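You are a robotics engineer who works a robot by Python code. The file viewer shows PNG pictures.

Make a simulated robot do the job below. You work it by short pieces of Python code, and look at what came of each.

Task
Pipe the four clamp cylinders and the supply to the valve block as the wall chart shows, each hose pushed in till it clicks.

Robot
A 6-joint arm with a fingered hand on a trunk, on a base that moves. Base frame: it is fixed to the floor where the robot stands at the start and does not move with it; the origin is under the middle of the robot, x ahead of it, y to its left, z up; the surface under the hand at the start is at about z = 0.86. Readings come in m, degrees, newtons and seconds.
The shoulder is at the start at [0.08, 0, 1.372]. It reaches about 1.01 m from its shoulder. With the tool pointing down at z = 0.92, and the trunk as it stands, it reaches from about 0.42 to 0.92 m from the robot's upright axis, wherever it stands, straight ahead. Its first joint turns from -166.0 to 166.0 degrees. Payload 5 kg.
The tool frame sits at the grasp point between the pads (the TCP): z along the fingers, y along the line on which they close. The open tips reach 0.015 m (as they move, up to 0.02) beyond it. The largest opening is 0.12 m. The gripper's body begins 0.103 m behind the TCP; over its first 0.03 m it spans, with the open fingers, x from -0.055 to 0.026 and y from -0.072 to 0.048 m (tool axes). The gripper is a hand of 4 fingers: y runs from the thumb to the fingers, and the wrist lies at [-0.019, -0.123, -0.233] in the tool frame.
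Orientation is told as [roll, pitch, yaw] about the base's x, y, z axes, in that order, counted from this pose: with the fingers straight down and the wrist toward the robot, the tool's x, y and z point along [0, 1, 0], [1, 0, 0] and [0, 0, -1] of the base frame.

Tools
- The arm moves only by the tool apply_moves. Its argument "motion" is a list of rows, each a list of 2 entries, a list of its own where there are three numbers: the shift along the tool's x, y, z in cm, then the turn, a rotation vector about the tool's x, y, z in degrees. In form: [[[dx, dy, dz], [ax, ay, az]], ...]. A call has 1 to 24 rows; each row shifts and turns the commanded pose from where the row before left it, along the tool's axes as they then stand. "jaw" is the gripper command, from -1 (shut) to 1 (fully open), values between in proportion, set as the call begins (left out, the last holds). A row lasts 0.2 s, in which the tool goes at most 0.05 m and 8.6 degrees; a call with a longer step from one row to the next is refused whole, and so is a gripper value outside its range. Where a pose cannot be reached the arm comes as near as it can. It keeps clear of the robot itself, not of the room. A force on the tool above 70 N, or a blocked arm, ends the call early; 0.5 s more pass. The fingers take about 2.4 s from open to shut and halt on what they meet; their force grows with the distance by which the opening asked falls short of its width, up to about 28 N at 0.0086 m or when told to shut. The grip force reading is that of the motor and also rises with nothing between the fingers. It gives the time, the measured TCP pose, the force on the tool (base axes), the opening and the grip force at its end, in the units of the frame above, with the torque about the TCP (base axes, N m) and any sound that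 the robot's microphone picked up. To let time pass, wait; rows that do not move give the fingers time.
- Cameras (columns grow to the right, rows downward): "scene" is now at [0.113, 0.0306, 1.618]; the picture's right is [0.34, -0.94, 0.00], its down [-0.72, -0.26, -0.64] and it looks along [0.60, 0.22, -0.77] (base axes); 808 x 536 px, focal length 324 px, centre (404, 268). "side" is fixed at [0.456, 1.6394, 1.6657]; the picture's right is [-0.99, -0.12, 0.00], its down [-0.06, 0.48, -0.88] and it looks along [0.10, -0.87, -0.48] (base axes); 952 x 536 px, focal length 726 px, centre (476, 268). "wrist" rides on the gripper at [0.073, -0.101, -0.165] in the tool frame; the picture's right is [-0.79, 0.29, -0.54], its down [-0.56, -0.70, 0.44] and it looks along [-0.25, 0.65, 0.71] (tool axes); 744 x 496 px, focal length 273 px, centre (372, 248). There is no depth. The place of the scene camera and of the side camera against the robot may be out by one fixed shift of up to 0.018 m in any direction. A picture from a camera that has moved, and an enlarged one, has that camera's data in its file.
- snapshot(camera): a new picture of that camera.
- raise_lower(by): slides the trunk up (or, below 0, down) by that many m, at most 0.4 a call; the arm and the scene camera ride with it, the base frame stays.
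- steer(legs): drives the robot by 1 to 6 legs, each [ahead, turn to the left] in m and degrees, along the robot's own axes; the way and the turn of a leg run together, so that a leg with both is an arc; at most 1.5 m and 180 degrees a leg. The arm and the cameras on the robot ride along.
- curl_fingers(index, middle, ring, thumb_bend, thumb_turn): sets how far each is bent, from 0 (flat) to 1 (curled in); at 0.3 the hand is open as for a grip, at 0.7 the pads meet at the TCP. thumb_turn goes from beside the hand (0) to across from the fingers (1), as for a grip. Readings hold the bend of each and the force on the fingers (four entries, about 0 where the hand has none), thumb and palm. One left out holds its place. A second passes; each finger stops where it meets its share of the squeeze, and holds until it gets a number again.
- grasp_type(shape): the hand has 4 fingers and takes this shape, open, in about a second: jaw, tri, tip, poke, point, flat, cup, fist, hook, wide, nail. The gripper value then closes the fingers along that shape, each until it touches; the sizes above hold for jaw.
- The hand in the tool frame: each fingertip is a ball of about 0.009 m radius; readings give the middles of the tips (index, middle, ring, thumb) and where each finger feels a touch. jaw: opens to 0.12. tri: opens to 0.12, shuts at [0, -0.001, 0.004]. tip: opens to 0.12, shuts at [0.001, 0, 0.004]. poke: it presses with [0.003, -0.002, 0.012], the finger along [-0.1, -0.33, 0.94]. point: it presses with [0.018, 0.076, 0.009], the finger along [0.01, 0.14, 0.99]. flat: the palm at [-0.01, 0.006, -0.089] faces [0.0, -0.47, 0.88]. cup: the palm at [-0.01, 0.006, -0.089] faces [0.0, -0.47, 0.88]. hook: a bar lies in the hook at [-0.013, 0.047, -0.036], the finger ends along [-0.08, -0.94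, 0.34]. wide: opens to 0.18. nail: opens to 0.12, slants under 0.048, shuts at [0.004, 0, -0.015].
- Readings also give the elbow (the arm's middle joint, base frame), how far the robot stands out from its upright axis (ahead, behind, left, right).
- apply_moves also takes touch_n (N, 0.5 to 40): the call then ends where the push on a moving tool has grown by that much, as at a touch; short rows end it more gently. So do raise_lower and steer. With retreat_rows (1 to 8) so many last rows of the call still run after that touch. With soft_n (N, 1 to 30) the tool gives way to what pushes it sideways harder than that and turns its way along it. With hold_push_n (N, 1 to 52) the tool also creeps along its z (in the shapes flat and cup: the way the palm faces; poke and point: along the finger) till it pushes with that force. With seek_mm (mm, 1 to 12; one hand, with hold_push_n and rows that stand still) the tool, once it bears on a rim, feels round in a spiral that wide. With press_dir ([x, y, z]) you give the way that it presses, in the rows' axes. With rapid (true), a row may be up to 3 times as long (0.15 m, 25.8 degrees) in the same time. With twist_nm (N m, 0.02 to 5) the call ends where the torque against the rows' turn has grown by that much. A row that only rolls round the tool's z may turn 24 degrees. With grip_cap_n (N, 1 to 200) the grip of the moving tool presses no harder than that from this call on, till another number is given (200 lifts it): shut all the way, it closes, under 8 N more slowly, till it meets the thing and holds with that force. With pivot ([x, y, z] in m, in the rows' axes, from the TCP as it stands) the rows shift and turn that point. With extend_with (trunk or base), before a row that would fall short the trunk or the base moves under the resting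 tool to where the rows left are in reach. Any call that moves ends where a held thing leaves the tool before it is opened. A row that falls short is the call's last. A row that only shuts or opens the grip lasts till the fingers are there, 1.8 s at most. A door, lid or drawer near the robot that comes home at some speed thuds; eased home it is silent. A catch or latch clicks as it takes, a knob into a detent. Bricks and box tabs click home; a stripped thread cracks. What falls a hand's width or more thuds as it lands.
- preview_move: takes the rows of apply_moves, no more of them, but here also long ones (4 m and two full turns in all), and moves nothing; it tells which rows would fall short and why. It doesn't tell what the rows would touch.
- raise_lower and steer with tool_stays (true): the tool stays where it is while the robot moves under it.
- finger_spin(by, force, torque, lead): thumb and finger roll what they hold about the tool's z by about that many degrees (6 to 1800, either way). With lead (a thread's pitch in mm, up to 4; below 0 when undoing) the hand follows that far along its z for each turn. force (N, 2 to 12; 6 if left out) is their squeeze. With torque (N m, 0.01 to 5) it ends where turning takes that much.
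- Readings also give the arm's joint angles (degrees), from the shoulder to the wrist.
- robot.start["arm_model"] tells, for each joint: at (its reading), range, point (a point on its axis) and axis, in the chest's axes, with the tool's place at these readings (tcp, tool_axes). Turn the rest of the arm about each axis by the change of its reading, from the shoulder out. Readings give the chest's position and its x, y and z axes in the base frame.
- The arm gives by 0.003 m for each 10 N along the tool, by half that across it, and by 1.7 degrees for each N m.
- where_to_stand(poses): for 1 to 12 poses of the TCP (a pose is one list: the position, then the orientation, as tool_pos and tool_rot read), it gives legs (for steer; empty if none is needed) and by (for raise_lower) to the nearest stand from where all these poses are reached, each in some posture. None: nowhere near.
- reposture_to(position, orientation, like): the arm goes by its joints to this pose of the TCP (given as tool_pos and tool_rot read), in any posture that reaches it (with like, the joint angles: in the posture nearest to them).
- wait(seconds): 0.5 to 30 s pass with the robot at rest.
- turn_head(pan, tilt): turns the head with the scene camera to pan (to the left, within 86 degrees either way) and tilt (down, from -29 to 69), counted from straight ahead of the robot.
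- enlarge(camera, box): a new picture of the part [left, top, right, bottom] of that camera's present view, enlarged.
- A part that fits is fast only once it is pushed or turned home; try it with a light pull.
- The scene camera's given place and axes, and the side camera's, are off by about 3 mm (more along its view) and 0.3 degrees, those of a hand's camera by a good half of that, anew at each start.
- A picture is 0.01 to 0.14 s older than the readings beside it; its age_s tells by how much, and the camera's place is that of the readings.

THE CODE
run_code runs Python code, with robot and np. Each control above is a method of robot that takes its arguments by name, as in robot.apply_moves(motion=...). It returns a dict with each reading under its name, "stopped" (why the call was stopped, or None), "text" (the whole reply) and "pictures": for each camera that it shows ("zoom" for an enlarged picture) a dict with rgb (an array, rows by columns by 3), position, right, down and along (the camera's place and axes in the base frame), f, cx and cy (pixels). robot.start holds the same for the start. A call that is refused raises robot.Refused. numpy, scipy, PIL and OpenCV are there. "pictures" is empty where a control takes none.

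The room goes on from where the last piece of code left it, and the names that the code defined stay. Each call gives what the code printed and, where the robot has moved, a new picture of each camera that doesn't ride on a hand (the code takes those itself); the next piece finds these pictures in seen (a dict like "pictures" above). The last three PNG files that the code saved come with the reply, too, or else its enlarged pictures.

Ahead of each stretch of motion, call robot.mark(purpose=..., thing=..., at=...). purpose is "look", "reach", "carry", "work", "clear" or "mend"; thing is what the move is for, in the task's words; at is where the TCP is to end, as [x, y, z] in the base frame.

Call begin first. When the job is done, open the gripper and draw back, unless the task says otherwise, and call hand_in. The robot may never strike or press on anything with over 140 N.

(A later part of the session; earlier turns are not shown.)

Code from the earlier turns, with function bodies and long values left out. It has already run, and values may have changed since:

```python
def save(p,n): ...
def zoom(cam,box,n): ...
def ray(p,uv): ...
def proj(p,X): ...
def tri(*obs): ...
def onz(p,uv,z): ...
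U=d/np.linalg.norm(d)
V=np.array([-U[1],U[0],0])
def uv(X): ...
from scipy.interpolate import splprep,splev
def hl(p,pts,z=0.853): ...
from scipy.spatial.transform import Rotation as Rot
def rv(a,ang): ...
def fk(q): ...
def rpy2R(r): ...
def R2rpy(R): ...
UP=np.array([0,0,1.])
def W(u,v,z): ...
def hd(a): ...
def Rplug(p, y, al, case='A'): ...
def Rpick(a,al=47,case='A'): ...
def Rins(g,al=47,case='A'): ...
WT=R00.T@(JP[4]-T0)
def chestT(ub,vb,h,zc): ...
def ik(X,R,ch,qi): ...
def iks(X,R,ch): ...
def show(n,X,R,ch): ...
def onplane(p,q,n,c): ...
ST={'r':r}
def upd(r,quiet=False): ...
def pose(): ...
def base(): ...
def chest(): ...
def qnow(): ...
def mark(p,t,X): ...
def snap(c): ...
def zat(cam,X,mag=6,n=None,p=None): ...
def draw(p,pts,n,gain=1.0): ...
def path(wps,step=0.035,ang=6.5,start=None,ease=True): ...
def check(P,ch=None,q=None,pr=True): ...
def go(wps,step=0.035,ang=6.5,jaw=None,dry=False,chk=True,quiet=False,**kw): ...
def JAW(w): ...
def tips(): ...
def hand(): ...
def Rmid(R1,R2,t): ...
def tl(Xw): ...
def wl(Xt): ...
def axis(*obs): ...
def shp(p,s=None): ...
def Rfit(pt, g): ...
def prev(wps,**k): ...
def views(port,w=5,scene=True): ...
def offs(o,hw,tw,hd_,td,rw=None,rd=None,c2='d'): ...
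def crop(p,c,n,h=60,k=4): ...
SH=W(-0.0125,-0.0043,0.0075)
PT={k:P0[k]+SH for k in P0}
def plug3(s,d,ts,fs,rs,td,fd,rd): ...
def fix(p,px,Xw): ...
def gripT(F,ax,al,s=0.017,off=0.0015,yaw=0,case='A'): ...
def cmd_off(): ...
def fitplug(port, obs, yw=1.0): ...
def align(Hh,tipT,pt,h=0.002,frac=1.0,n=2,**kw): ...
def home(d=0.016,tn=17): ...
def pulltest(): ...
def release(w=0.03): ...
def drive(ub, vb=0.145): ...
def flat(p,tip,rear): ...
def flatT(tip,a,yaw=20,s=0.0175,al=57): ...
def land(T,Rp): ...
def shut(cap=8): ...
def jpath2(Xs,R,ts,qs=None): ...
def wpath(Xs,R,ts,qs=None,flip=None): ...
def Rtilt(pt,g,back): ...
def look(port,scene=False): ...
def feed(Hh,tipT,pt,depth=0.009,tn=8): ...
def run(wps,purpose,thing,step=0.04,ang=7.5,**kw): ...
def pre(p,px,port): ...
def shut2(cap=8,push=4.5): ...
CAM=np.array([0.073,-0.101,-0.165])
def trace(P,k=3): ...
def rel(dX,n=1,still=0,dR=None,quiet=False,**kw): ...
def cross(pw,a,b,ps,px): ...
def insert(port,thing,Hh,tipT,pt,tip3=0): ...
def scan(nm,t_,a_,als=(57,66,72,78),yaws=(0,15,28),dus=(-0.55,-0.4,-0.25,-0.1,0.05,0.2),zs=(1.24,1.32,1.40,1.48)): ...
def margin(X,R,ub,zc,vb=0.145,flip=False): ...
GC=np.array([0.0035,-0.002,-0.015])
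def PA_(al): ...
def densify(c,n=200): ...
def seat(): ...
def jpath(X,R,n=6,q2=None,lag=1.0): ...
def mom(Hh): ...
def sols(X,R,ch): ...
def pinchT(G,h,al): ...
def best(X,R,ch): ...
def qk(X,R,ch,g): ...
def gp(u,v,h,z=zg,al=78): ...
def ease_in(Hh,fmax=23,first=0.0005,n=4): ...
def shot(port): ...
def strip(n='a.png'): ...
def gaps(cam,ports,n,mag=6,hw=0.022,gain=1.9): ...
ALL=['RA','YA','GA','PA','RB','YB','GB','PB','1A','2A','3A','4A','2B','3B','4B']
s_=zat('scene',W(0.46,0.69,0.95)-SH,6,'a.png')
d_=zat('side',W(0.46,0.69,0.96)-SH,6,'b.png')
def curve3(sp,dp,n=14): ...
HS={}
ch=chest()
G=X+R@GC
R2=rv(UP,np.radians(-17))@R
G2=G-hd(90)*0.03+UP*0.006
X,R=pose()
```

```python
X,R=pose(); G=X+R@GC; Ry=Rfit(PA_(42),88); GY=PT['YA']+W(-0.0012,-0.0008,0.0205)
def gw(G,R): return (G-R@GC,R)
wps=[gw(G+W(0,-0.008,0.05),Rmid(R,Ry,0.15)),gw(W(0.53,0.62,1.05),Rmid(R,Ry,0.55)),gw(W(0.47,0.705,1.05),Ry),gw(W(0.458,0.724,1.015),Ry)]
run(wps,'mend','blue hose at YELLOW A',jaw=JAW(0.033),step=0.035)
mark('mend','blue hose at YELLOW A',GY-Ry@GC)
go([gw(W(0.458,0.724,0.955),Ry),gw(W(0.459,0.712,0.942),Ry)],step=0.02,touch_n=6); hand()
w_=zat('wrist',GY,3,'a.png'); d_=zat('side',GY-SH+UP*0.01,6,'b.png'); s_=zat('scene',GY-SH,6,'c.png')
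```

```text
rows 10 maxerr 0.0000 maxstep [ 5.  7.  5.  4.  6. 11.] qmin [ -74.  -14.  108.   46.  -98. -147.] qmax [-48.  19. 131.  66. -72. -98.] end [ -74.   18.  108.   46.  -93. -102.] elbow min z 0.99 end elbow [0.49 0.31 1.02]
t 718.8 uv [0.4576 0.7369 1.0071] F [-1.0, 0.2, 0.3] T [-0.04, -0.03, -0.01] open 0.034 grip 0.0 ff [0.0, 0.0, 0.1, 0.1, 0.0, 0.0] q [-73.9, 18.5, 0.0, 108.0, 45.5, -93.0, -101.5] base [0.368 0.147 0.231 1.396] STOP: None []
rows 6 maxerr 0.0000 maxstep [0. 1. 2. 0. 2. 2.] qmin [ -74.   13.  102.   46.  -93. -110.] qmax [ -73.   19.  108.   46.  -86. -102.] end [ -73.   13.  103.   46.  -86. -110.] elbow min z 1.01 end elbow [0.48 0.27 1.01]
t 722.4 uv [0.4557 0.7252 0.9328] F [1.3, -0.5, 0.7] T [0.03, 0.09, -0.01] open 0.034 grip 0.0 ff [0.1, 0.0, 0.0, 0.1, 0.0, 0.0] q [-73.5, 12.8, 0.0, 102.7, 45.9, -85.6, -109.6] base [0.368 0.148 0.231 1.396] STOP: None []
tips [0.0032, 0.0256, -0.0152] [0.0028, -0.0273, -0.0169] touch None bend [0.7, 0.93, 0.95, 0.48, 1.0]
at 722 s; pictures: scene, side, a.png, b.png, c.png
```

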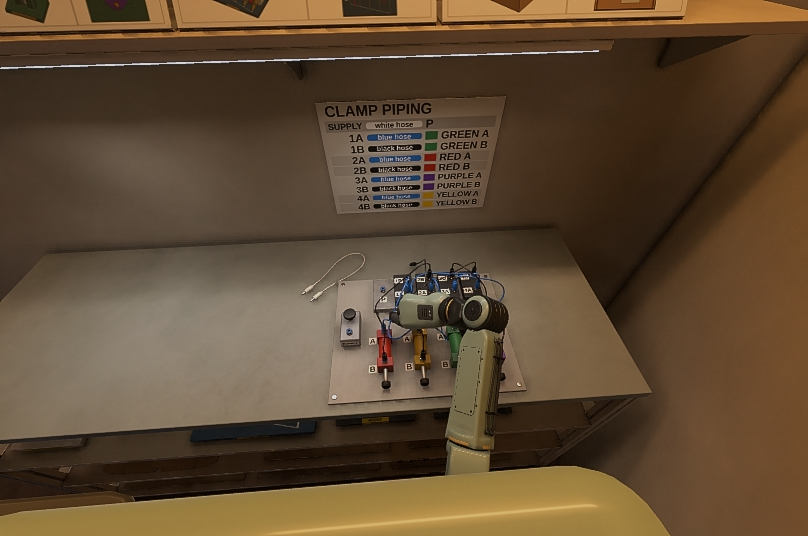

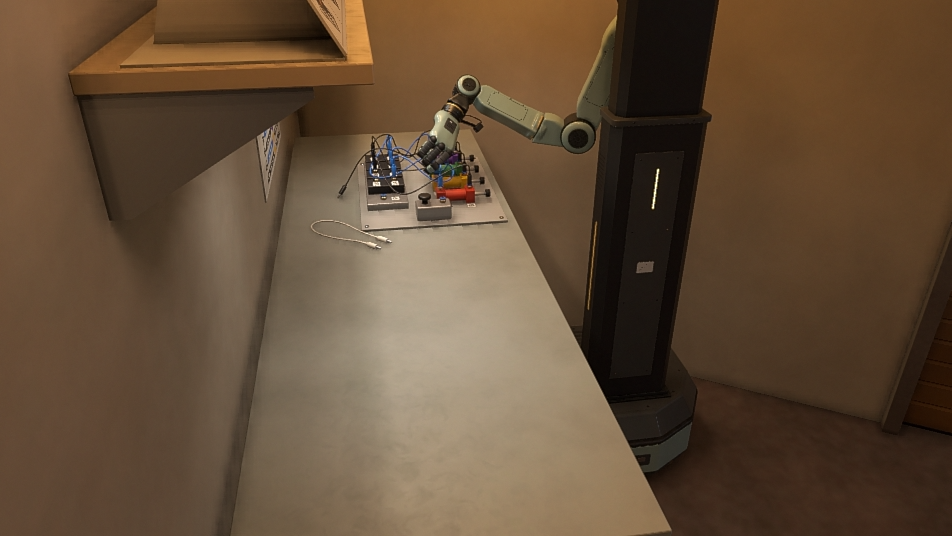

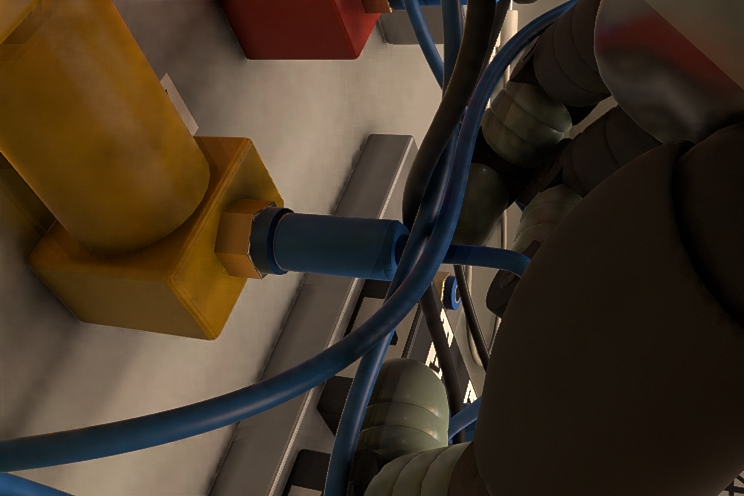

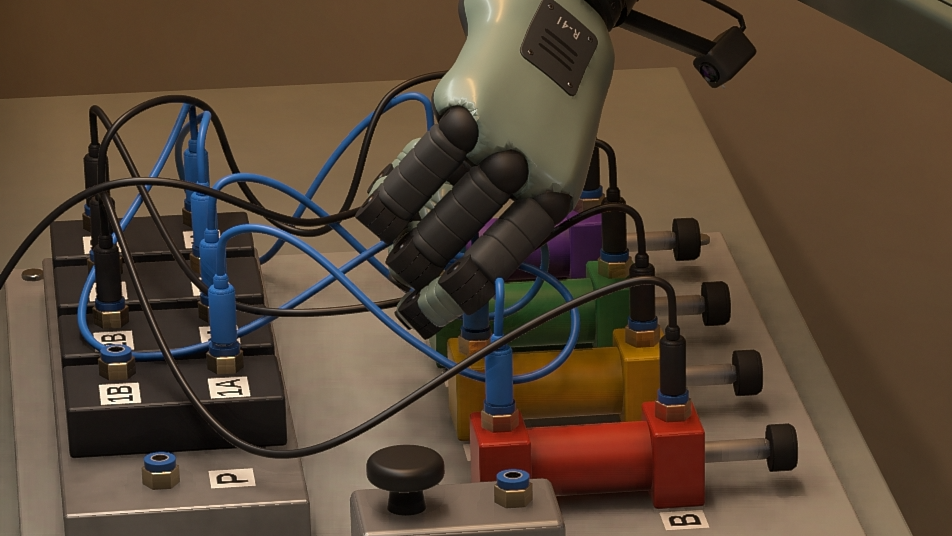

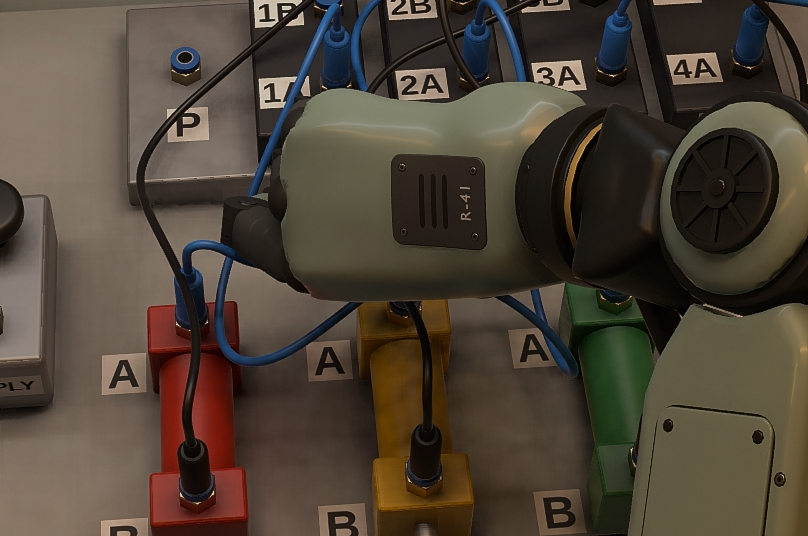

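```python
o_,d2_=ray(w_,(277,241)); H0=PT['YA']+W(-0.002,-0.0015,-0.0005); Hh=o_+d2_*((H0-o_)@d2_); print(uv(Hh),uv(Hh-PT['YA']))
GY=Hh+UP*0.0185
go([gw(W(uv(GY)[0],0.70,GY[2]-0.001),Ry),gw(GY,Ry)],step=0.012,touch_n=6,jaw=JAW(0.027)); hand()
w_=zat('wrist',GY,4,'a.png'); d_=zat('side',GY-SH+UP*0.01,6,'b.png')
```

```text
[0.4624 0.683  0.9164] [-0.0003 -0.0012 -0.0018]
rows 5 maxerr 0.0000 maxstep [1. 1. 1. 0. 1. 1.] qmin [ -73.    9.  103.   46.  -87. -111.] qmax [ -72.   13.  107.   47.  -86. -110.] end [ -72.    9.  107.   47.  -87. -111.] elbow min z 1.00 end elbow [0.48 0.24 1.  ]
t 724.4 uv [0.4619 0.6984 0.9249] F [6.6, 0.9, 1.7] T [-0.04, 0.24, -0.01] open 0.0277 grip 0.1 ff [0.1, 0.0, 0.0, 0.1, 0.1, 0.1] q [-71.8, 9.2, 0.0, 106.3, 46.5, -86.8, -110.5] base [0.368 0.148 0.231 1.396] STOP: None []
tips [0.0041, 0.0237, -0.014] [0.003, -0.0252, -0.0163] touch None bend [0.71, 0.92, 0.95, 0.48, 1.0]
at 726 s; pictures: scene, side, a.png, b.png
```

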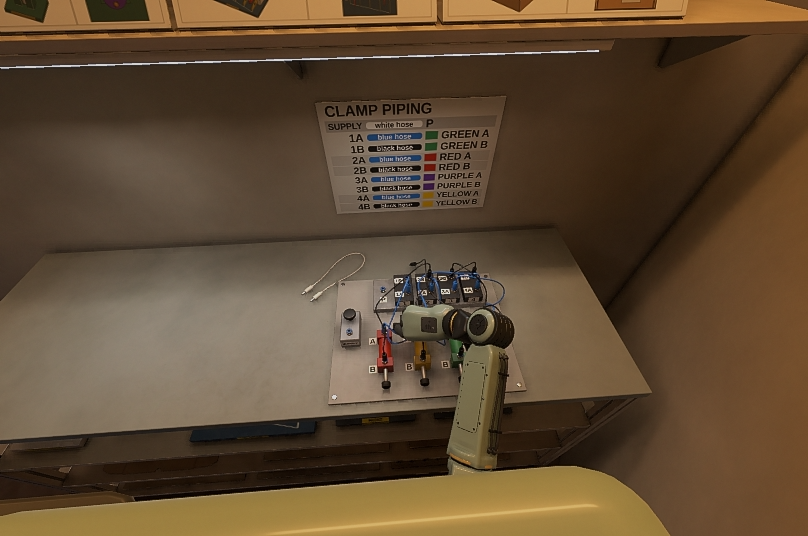

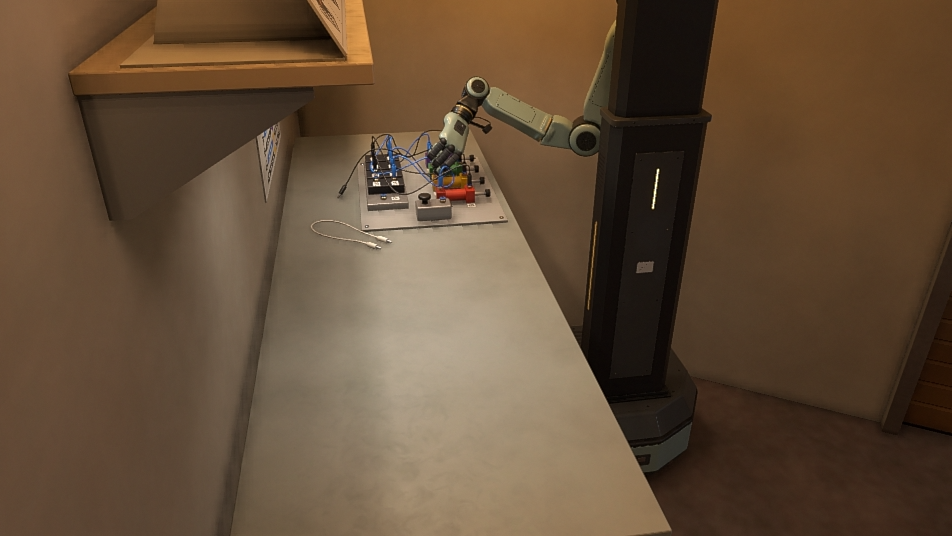

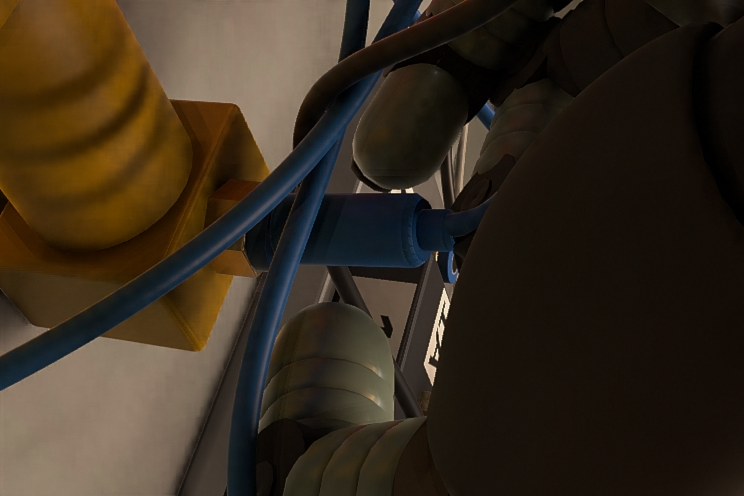

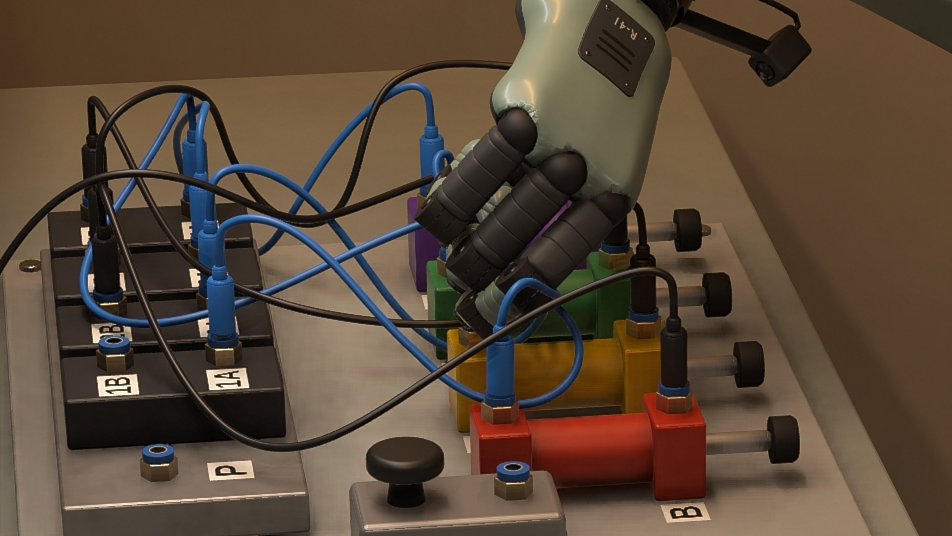

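```python
Ry=Rfit(PA_(33),88); GY=Hh+UP*0.020
X,R=pose(); Xc=(Hh+UP*0.0185)-Rfit(PA_(42),88)@GC  # commanded pose
T=GY-Ry@GC
w=Rot.from_matrix(Ry@Rfit(PA_(42),88).T).as_rotvec(degrees=True)
rel(T-Xc,2,still=1,dR=w); mom(Hh); X,R=pose(); print(uv(X+R@GC-Hh))
w_=zat('wrist',GY,4,'a.png')
```

```text
t 727.0 uv [0.4618 0.6942 0.9247] F [3.6, 1.6, -0.1] T [-0.06, 0.11, -0.01] open 0.0277 grip 0.0 ff [0.0, 0.0, 0.0, 0.1, 0.1, 0.1] q [-73.0, 13.4, 0.0, 103.9, 43.8, -94.1, -103.6] base [0.368 0.148 0.231 1.396] STOP: None []
   F [-0.5  3.9 -0.1] M at stem [-0.171 -0.034 -0.006]
[ 0.001 -0.     0.019]
at 727 s; pictures: scene, side, a.png
```

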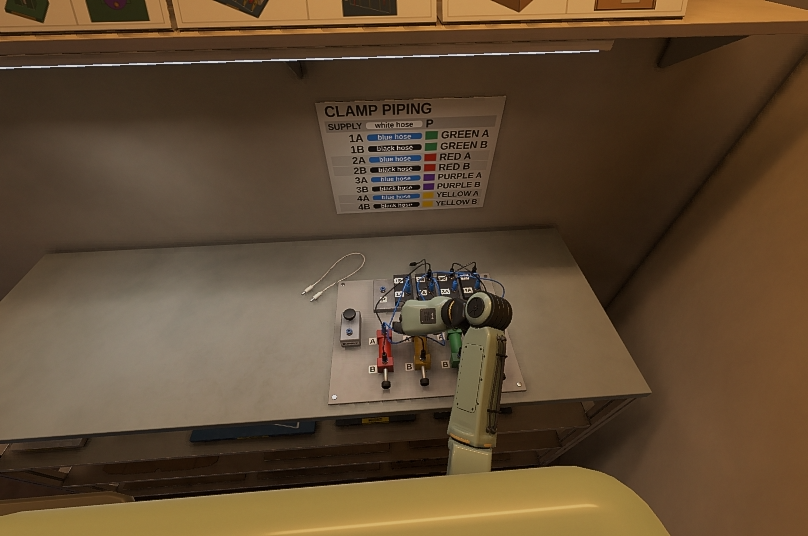

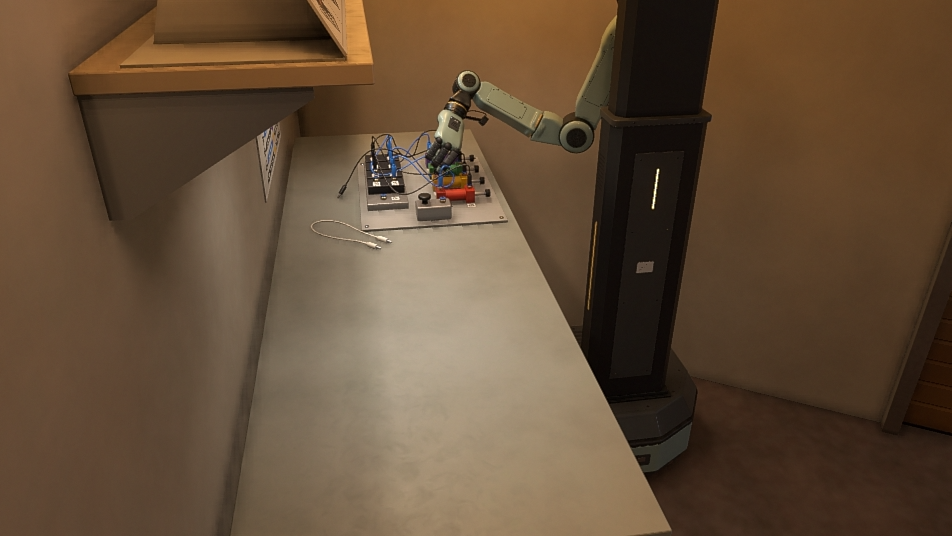

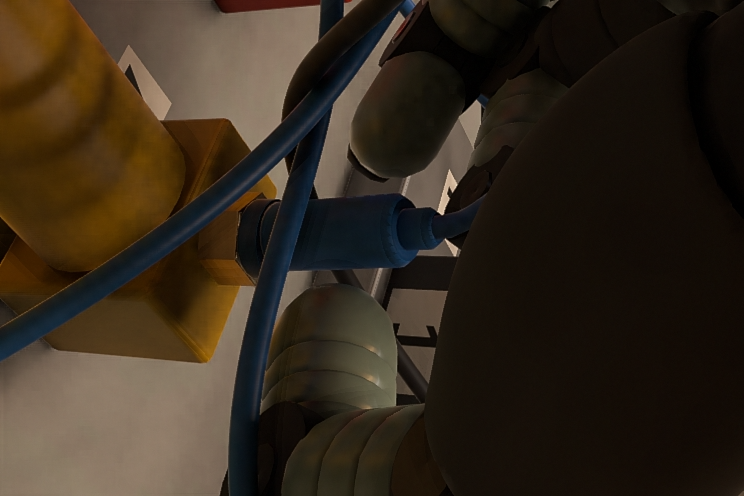

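```python
mark('work','blue hose at YELLOW A',pose()[0]+UP*0.002)
rel([0,0,0],1,still=1,jaw=-1.0,quiet=True); hand(); F,M=mom(Hh); print(ST['r']['finger forces'],'z %.4f'%pose()[0][2])
ims=[]; shot('YA'); zs=pose()[0][2]
w_=zat('wrist',GY,4,'b.png')
if ST['r']['opening']>0.002:
    for i in range(3):
        r=rel(UP*0.002,1,still=2,quiet=True); print('z %.4f'%pose()[0][2],r.get('heard')); F,M=mom(Hh); shot('YA')
        if F[2]<-7 or pose()[0][2]-zs>0.0045: break
strip()
```

```text
tips [0.0052, 0.0094, -0.0143] [0.002, -0.0147, -0.0164] touch [[0.0067, 0.0036, -0.0139], None, None, [0.0041, -0.0091, -0.0178]] bend [0.75, 0.96, 0.99, 0.48, 1.0]
   F [-2.   4.5 -0.2] M at stem [-0.18   0.044  0.02 ]
[24.2, 0.0, 0.0, 0.1, 23.5, 0.0] z 0.9238
z 0.9243 None
   F [-2.   4.2 -3.4] M at stem [-0.148  0.055 -0.03 ]
z 0.9242 None
   F [-2.4  4.1 -7.5] M at stem [-0.143 -0.006 -0.024]
at 731 s; pictures: scene, side, b.png, a.png
```

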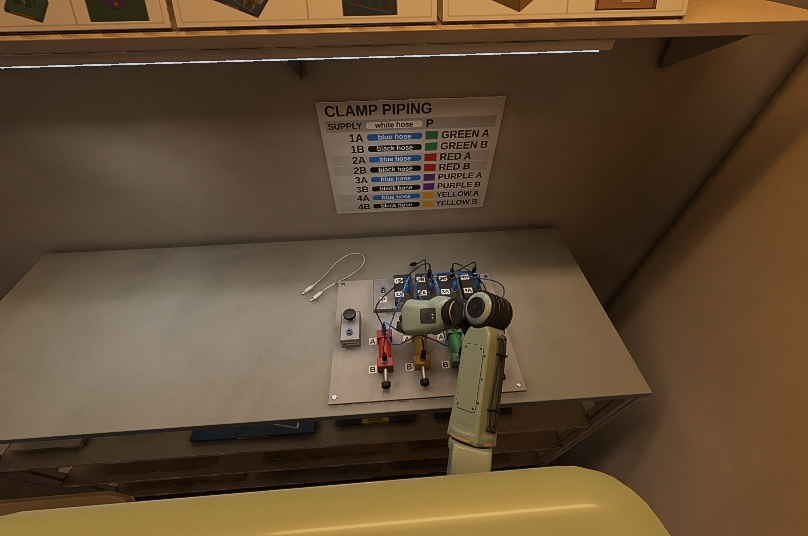

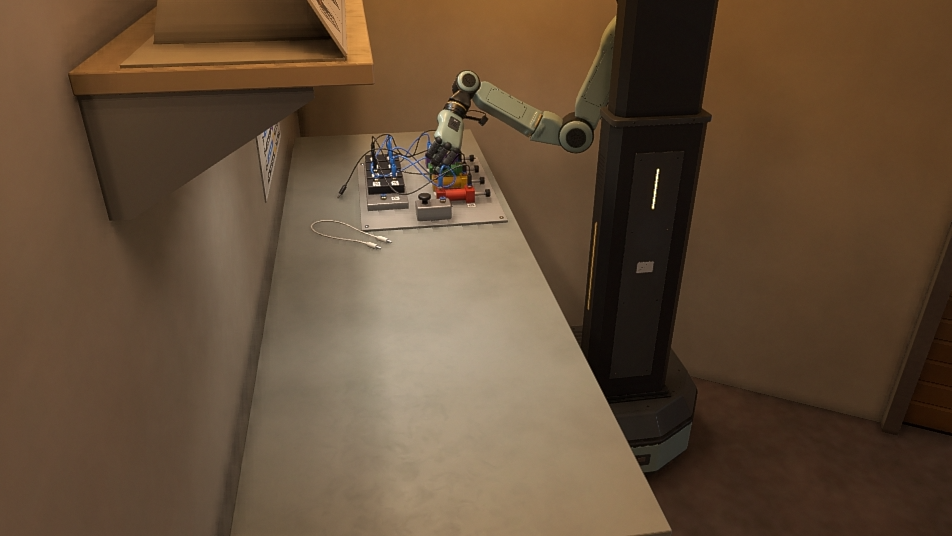

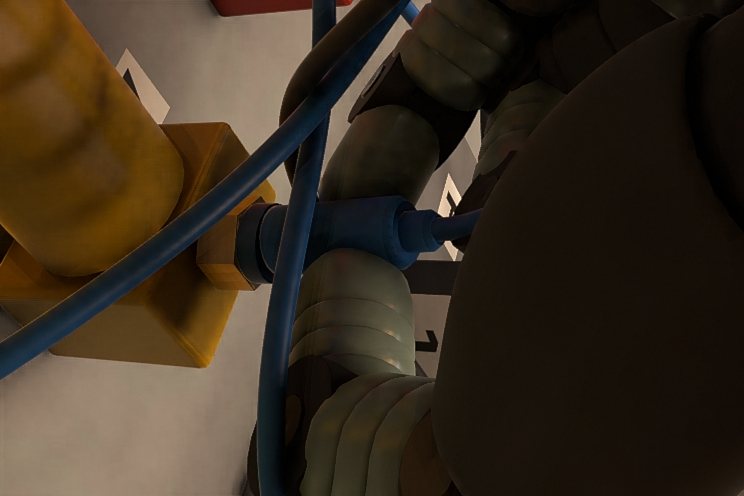

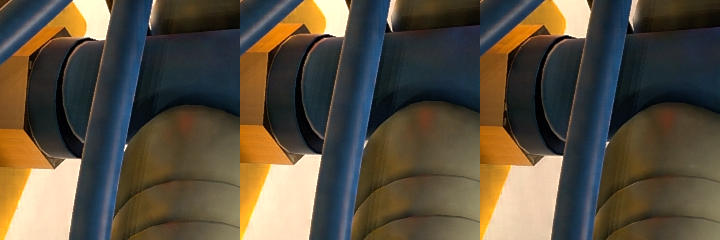

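```python
ims=[]; shot('YA')
r=rel(V*0.0025-U*0.001+UP*0.001,2,still=2,quiet=True); print('z %.4f'%pose()[0][2],r.get('heard')); F,M=mom(Hh); shot('YA'); strip(); hand()
```

```text
z 0.9268 None
   F [-0.  -2.3 -9.7] M at stem [-0.029  0.04  -0.004]
tips [0.0051, 0.0082, -0.0147] [0.0027, -0.0147, -0.0174] touch [[0.0062, 0.0034, -0.0149], None, None, [0.0038, -0.0083, -0.018]] bend [0.75, 1.0, 1.0, 0.48, 1.0]
at 732 s; pictures: scene, side, a.png
```

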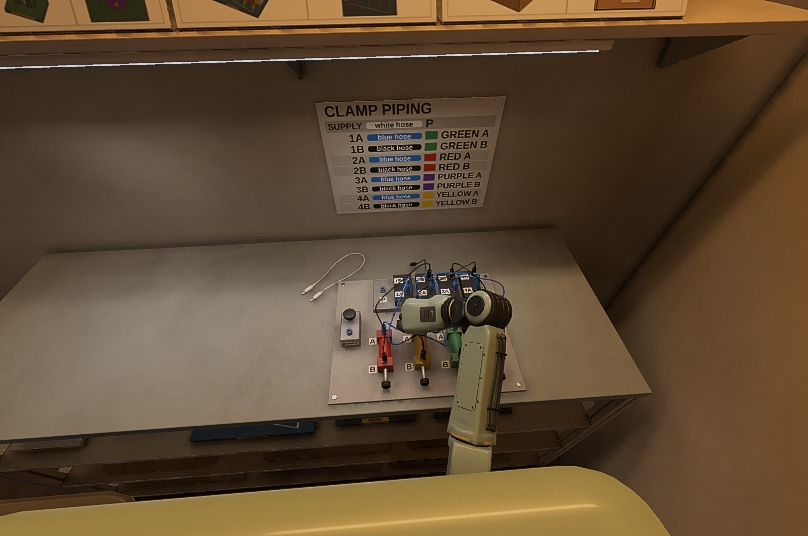

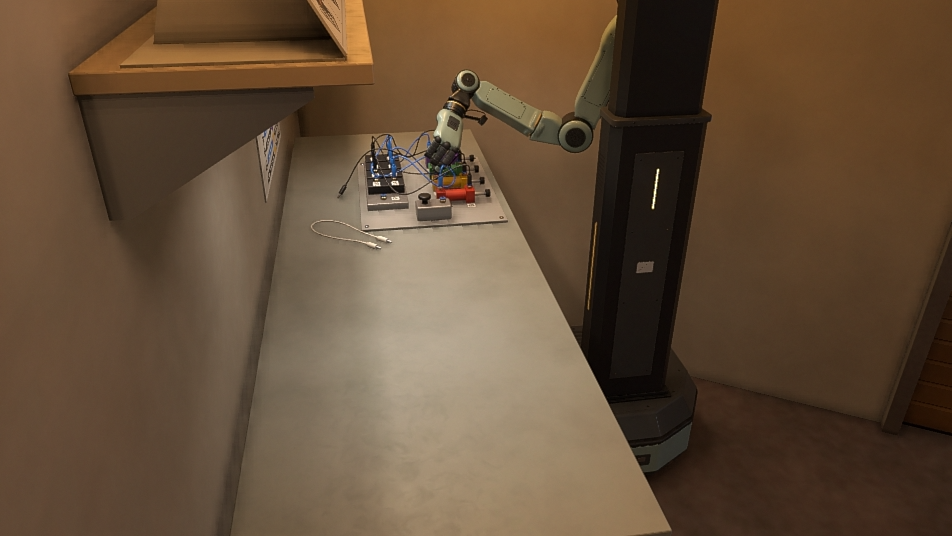

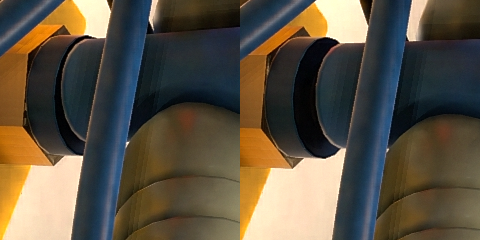

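```python
mark('mend','blue hose at YELLOW A',pose()[0]+UP*0.013)
ims=[]
for i in range(5):
    r=rel(UP*0.003,1,still=1,quiet=True); print('z %.4f'%pose()[0][2],r.get('heard')); F,M=mom(Hh)
    if i>0: shot('YA')
    if r.get('heard') or F[2]<-16 or pose()[0][2]>0.9375: break
strip(); hand(); w_=zat('wrist',PT['YA']+UP*0.02,5,'b.png'); d_=zat('side',PT['YA']-SH+UP*0.02,6); d_=crop(d_,PT['YA']-SH+UP*0.01,'c.png',66,3)
```

```text
z 0.9345 None
   F [-0.7  6.9  0.6] M at stem [-0.226 -0.021 -0.03 ]
z 0.9377 None
   F [-2.   5.9 -1.1] M at stem [-0.222 -0.06   0.02 ]
tips [0.0057, 0.0034, -0.0144] [0.0007, -0.0077, -0.0165] touch None bend [0.76, 1.0, 1.0, 0.55, 1.0]
at 733 s; pictures: scene, side, a.png, b.png, c.png
```

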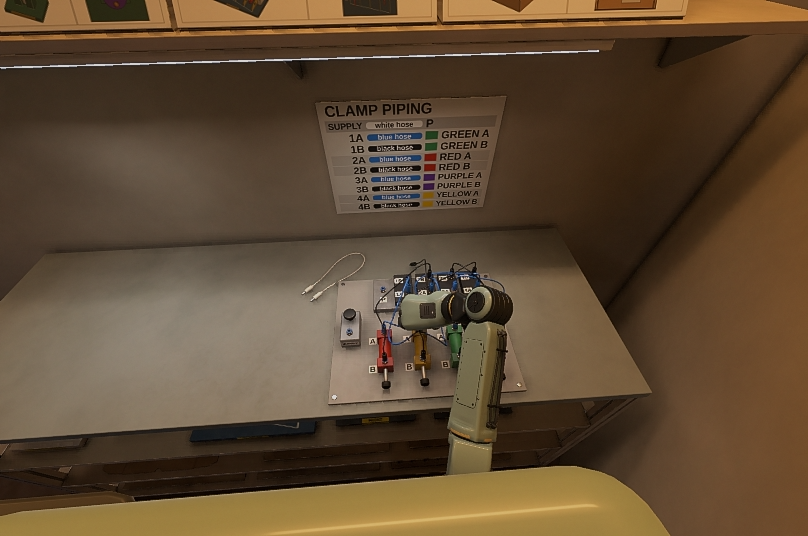

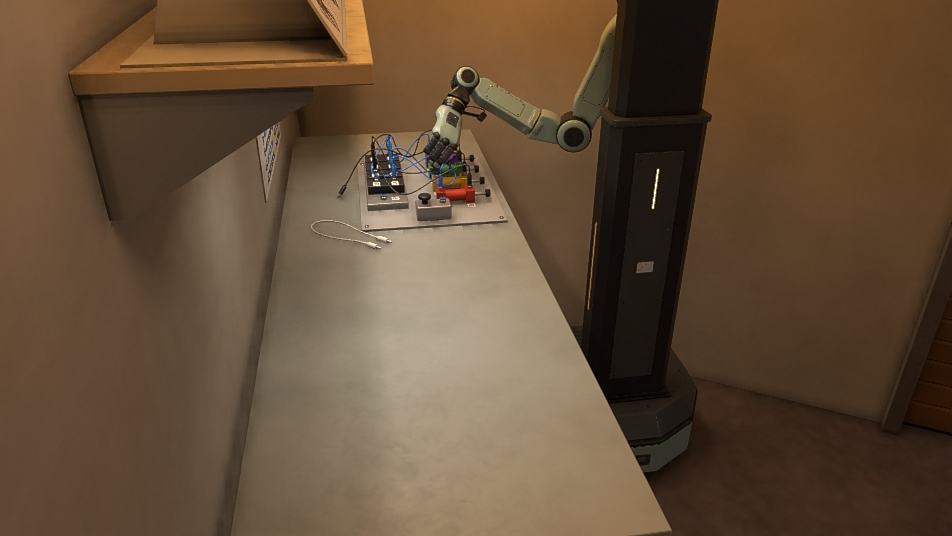

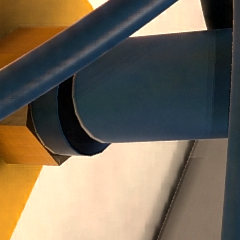

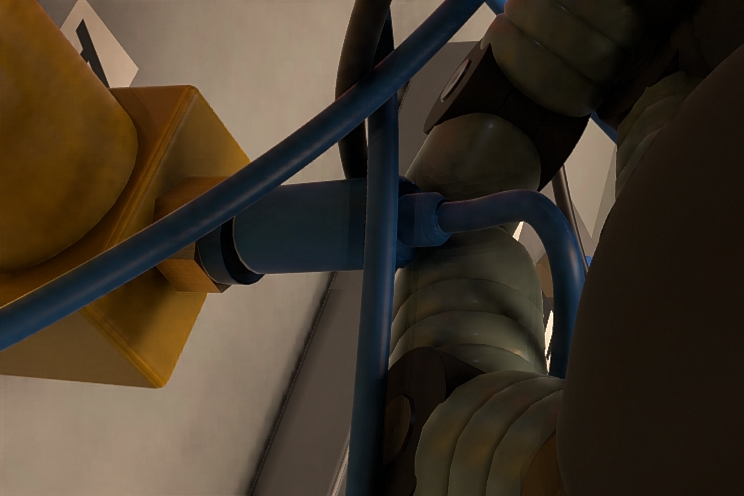

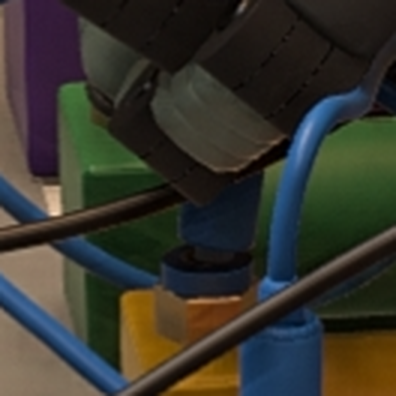

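```python
r=rel(V*0.004,1,still=2,jaw=JAW(0.026)); mom(Hh); hand()
if ST['r']['opening']<0.02: rel([0,0,0],1,jaw=JAW(0.026))
w_=zat('wrist',PT['YA']+UP*0.02,5,'b.png'); gaps('side',['RA','YA','RB','YB'],'c.png',hw=0.035,gain=1.5)
```

```text
t 734.4 uv [0.4622 0.7014 0.9354] F [-0.3, -0.6, 0.1] T [0.03, 0.02, 0.0] open 0.0258 grip 0.0 ff [0.1, 0.0, 0.1, 0.0, 0.0, 0.1] q [-73.1, 14.8, 0.0, 104.1, 43.9, -94.9, -102.5] base [0.368 0.148 0.231 1.396] STOP: None []
   F [ 0.5 -0.5  0.1] M at stem [ 0.001  0.046 -0.009]
tips [0.0041, 0.0224, -0.0136] [0.0028, -0.0228, -0.0159] touch None bend [0.71, 0.93, 0.95, 0.48, 1.0]
at 734 s; pictures: scene, side, b.png, c.png
```

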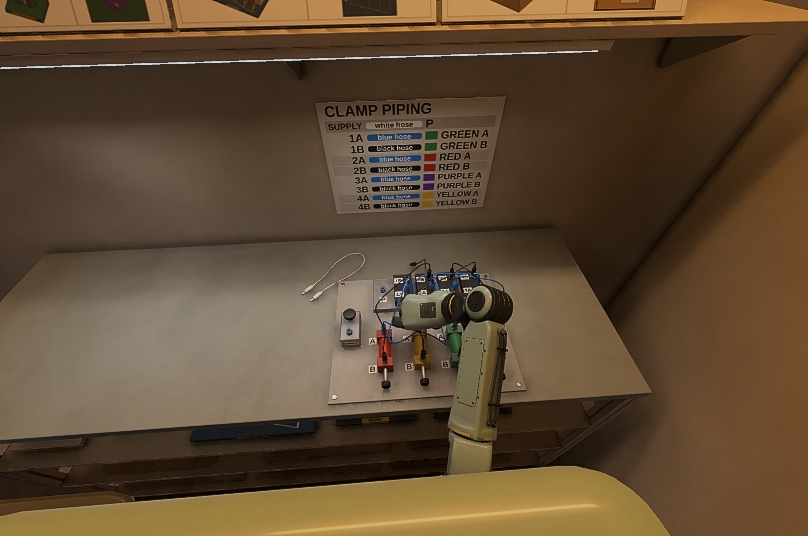

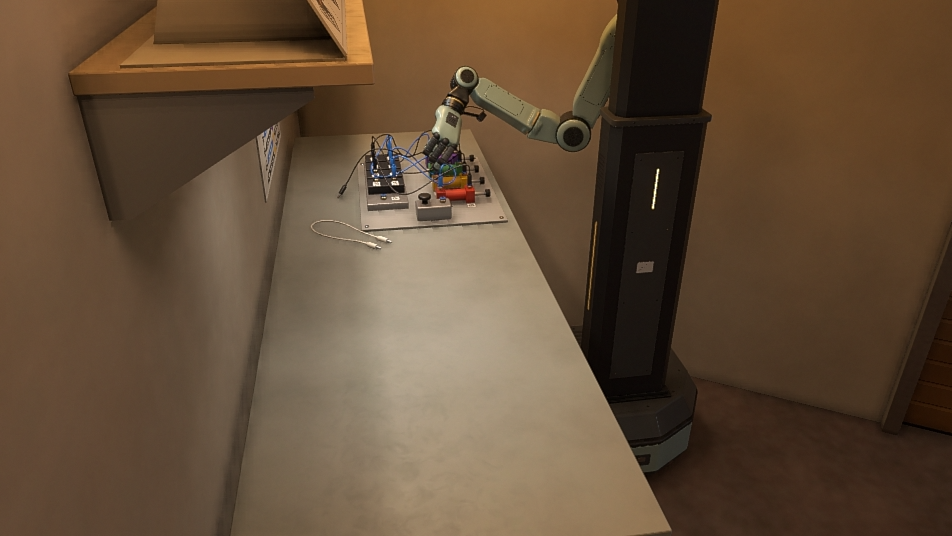

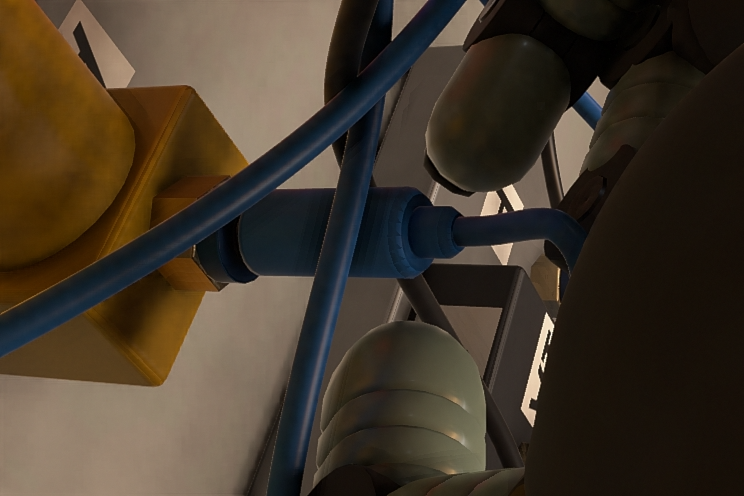

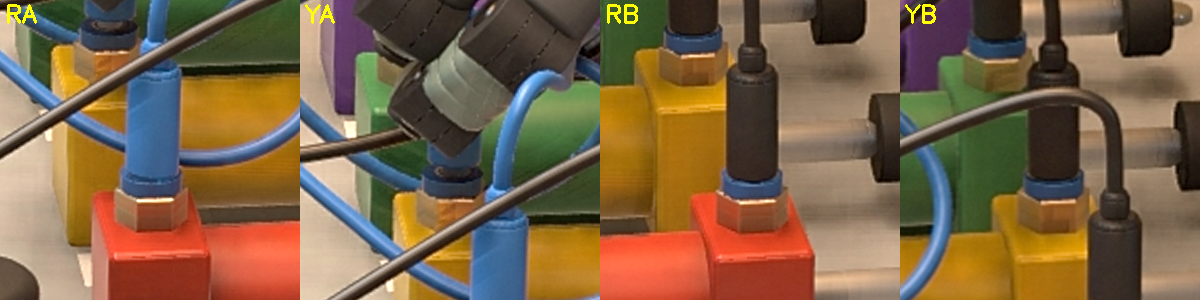

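```python
o_,d2_=ray(w_,(430,232)); Hh=PT['YA']+W(-0.0005,-0.0012,-0.001)
Ry=Rfit(PA_(58),88); GY=Hh+UP*0.0215; X,R=pose(); G=X+R@GC
mark('mend','blue hose at YELLOW A',GY-Ry@GC)
go([gw(G+UP*0.014,Rmid(R,Ry,0.15)),gw(GY+UP*0.02,Ry)],step=0.015,quiet=True,jaw=JAW(0.022))
go([gw(GY,Ry)],step=0.008,touch_n=6); mom(Hh); X,R=pose(); print(uv(X+R@GC-Hh))
w_=zat('wrist',GY,4,'a.png'); d_=zat('side',GY-SH+UP*0.01,6,'b.png')
```

```text
rows 5 maxerr 0.0000 maxstep [0. 0. 1. 0. 1. 1.] qmin [ -70.    2.  109.   53.  -76. -127.] qmax [ -70.    2.  112.   54.  -74. -123.] end [ -70.    2.  109.   54.  -74. -127.] elbow min z 0.99 end elbow [0.46 0.19 0.99]
t 737.8 uv [0.4609 0.6969 0.9331] F [0.0, 1.6, 2.6] T [0.0, 0.05, -0.01] open 0.022 grip 0.0 ff [0.0, 0.0, 0.1, 0.1, 0.0, 0.0] q [-70.2, 1.8, 0.0, 109.0, 54.0, -73.7, -126.2] base [0.368 0.148 0.231 1.396] STOP: None []
   F [-1.5  0.4  2.6] M at stem [-0.021 -0.013  0.011]
[ 0.0001 -0.0008  0.021 ]
at 738 s; pictures: scene, side, a.png, b.png
```

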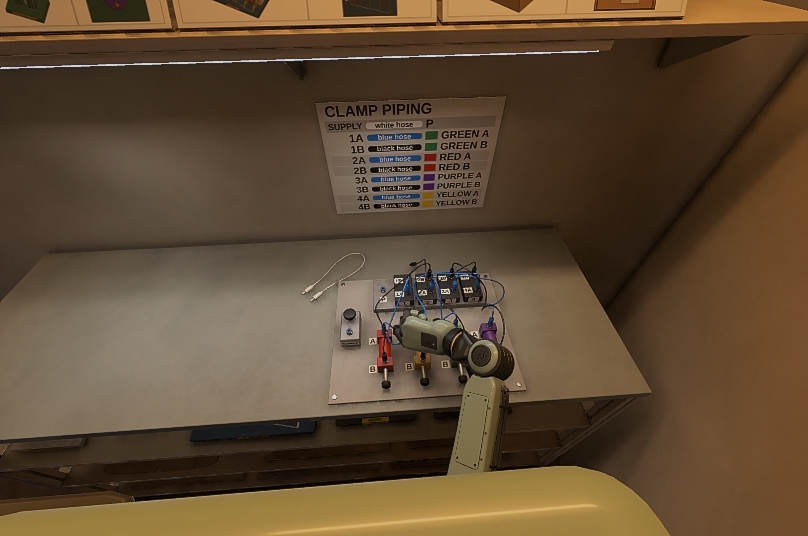

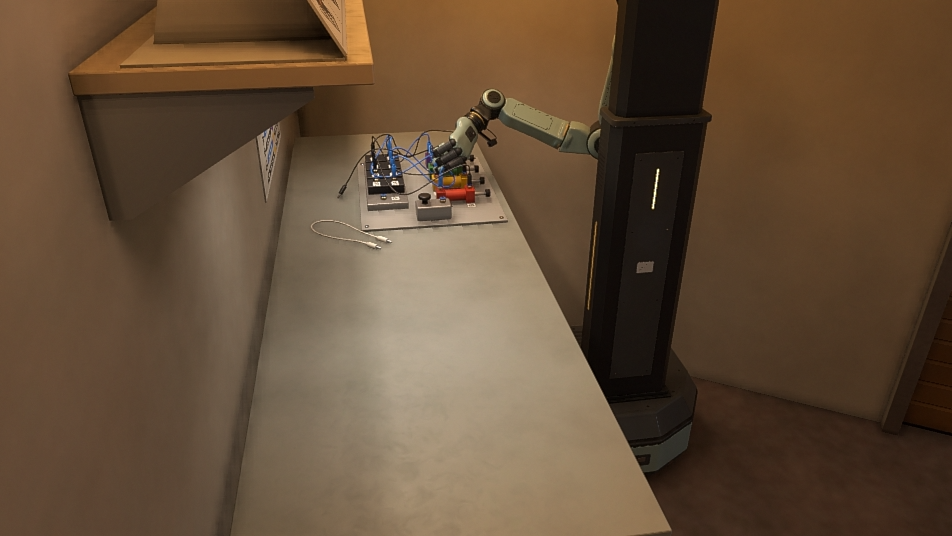

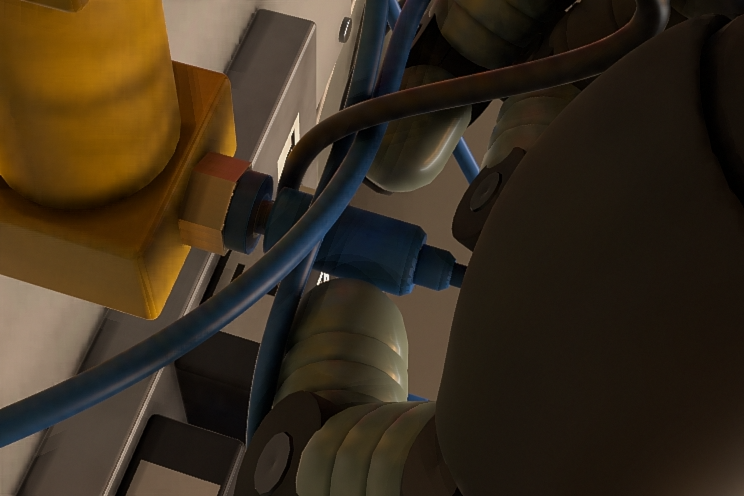

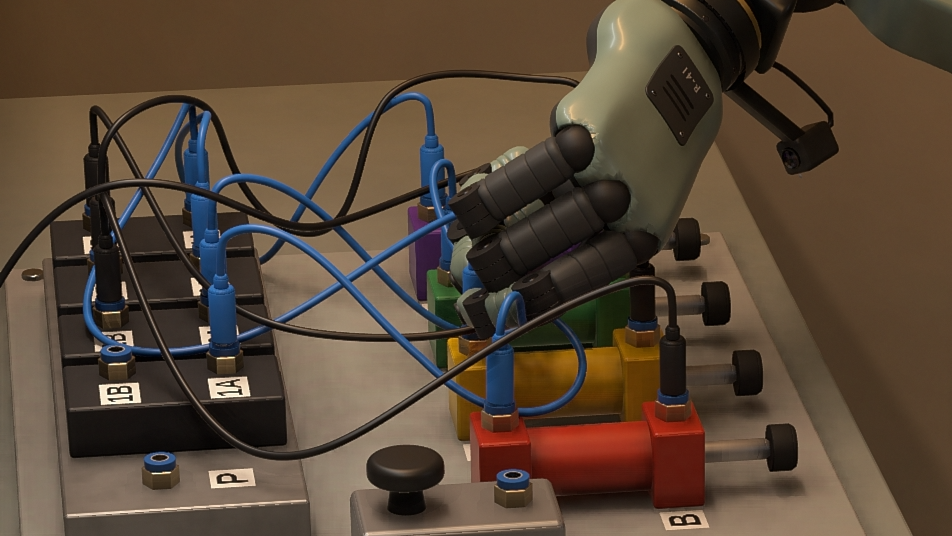

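```python
rel([0,0,0],1,still=1,jaw=-1.0,quiet=True); hand(); F,M=mom(Hh); print(ST['r']['finger forces'],'z %.4f'%pose()[0][2])
ims=[]; shot('YA'); zs=pose()[0][2]
for i in range(5):
    lat=np.cross(M,UP)*0.008; k=np.linalg.norm(lat)
    if k>0.001: lat*=0.001/k
    r=rel(UP*0.0025+lat,1,still=2,quiet=True); print('z %.4f'%pose()[0][2],r.get('heard'),r['opening']); F,M=mom(Hh); shot('YA')
    if F[2]<-12 or pose()[0][2]-zs>0.006: break
strip(); hand()
```

```text
tips [0.0056, 0.0078, -0.0156] [0.0028, -0.0171, -0.0167] touch [[0.0076, 0.0019, -0.0165], None, None, [0.0029, -0.0101, -0.018]] bend [0.76, 0.97, 1.0, 0.48, 1.0]
   F [-1.1  1.8  1.4] M at stem [-0.014  0.042 -0.013]
[24.6, 0.0, 0.0, 0.0, 24.2, 0.1] z 0.9326
z 0.9330 None 0.0038
   F [-2.   1.5 -2.3] M at stem [-0.074  0.045  0.021]
z 0.9395 None 0.0034
   F [-2.6  0.4 -4. ] M at stem [-0.016 -0.022 -0.001]
tips [0.0049, 0.0074, -0.0151] [0.0024, -0.0161, -0.0168] touch [[0.0054, 0.0024, -0.0161], None, None, [0.0036, -0.0099, -0.0181]] bend [0.75, 1.0, 1.0, 0.48, 1.0]
at 741 s; pictures: scene, side, a.png
```

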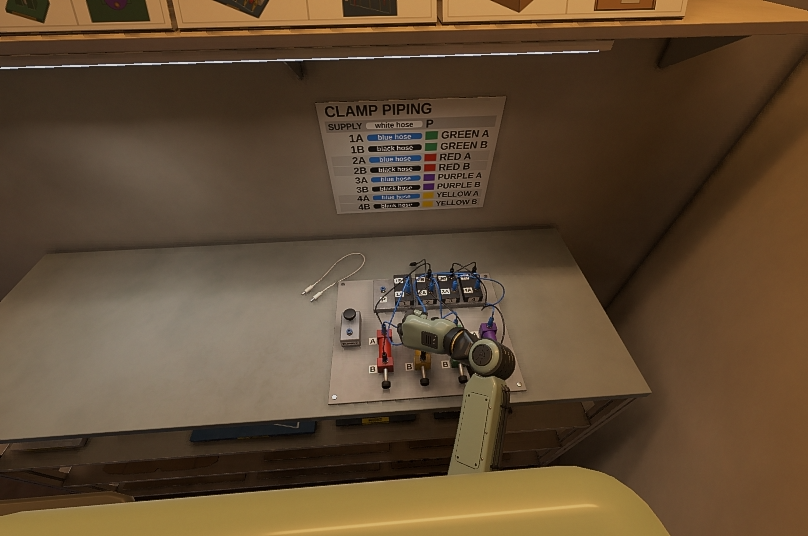

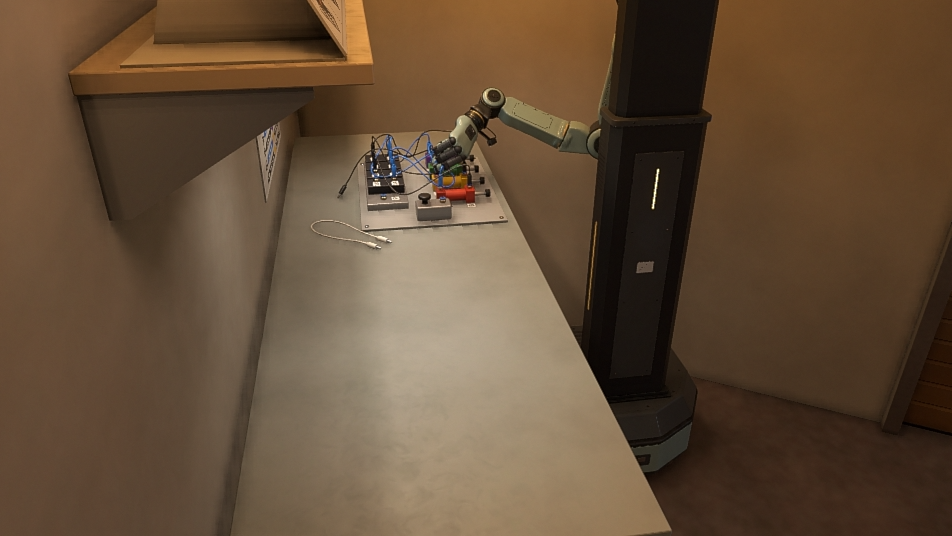

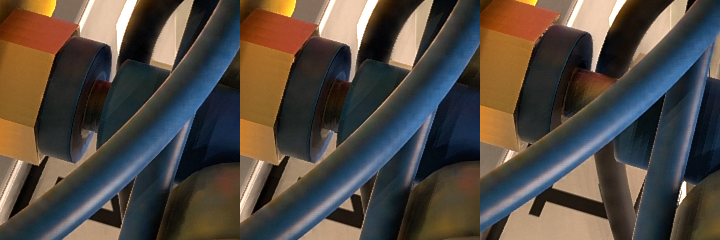

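```python
F=np.array(ST['r']['ft_force'])
r=rel(UP*0.0065+F*[1,1,0]/4000,2,still=1); print(r.get('heard')); mom(Hh)
w_=zat('wrist',PT['YA']+UP*0.018,6,'a.png'); d_=zat('side',PT['YA']-SH+UP*0.02,6); d_=crop(d_,PT['YA']-SH+UP*0.01,'b.png',66,3)
```

```text
t 742.7 uv [0.4601 0.6994 0.944 ] F [0.1, -0.1, -0.4] T [0.02, 0.04, 0.04] open 0.004 grip 28.1 ff [26.0, 0.1, 0.0, 0.0, 25.9, 0.0] q [-70.3, 2.1, 0.0, 110.4, 53.8, -74.5, -124.9] base [0.368 0.148 0.231 1.396] STOP: None ['heard: pop']
pop
   F [ 0.1  0.1 -0.4] M at stem [-0.041  0.033  0.038]
at 743 s; pictures: scene, side, a.png, b.png
```

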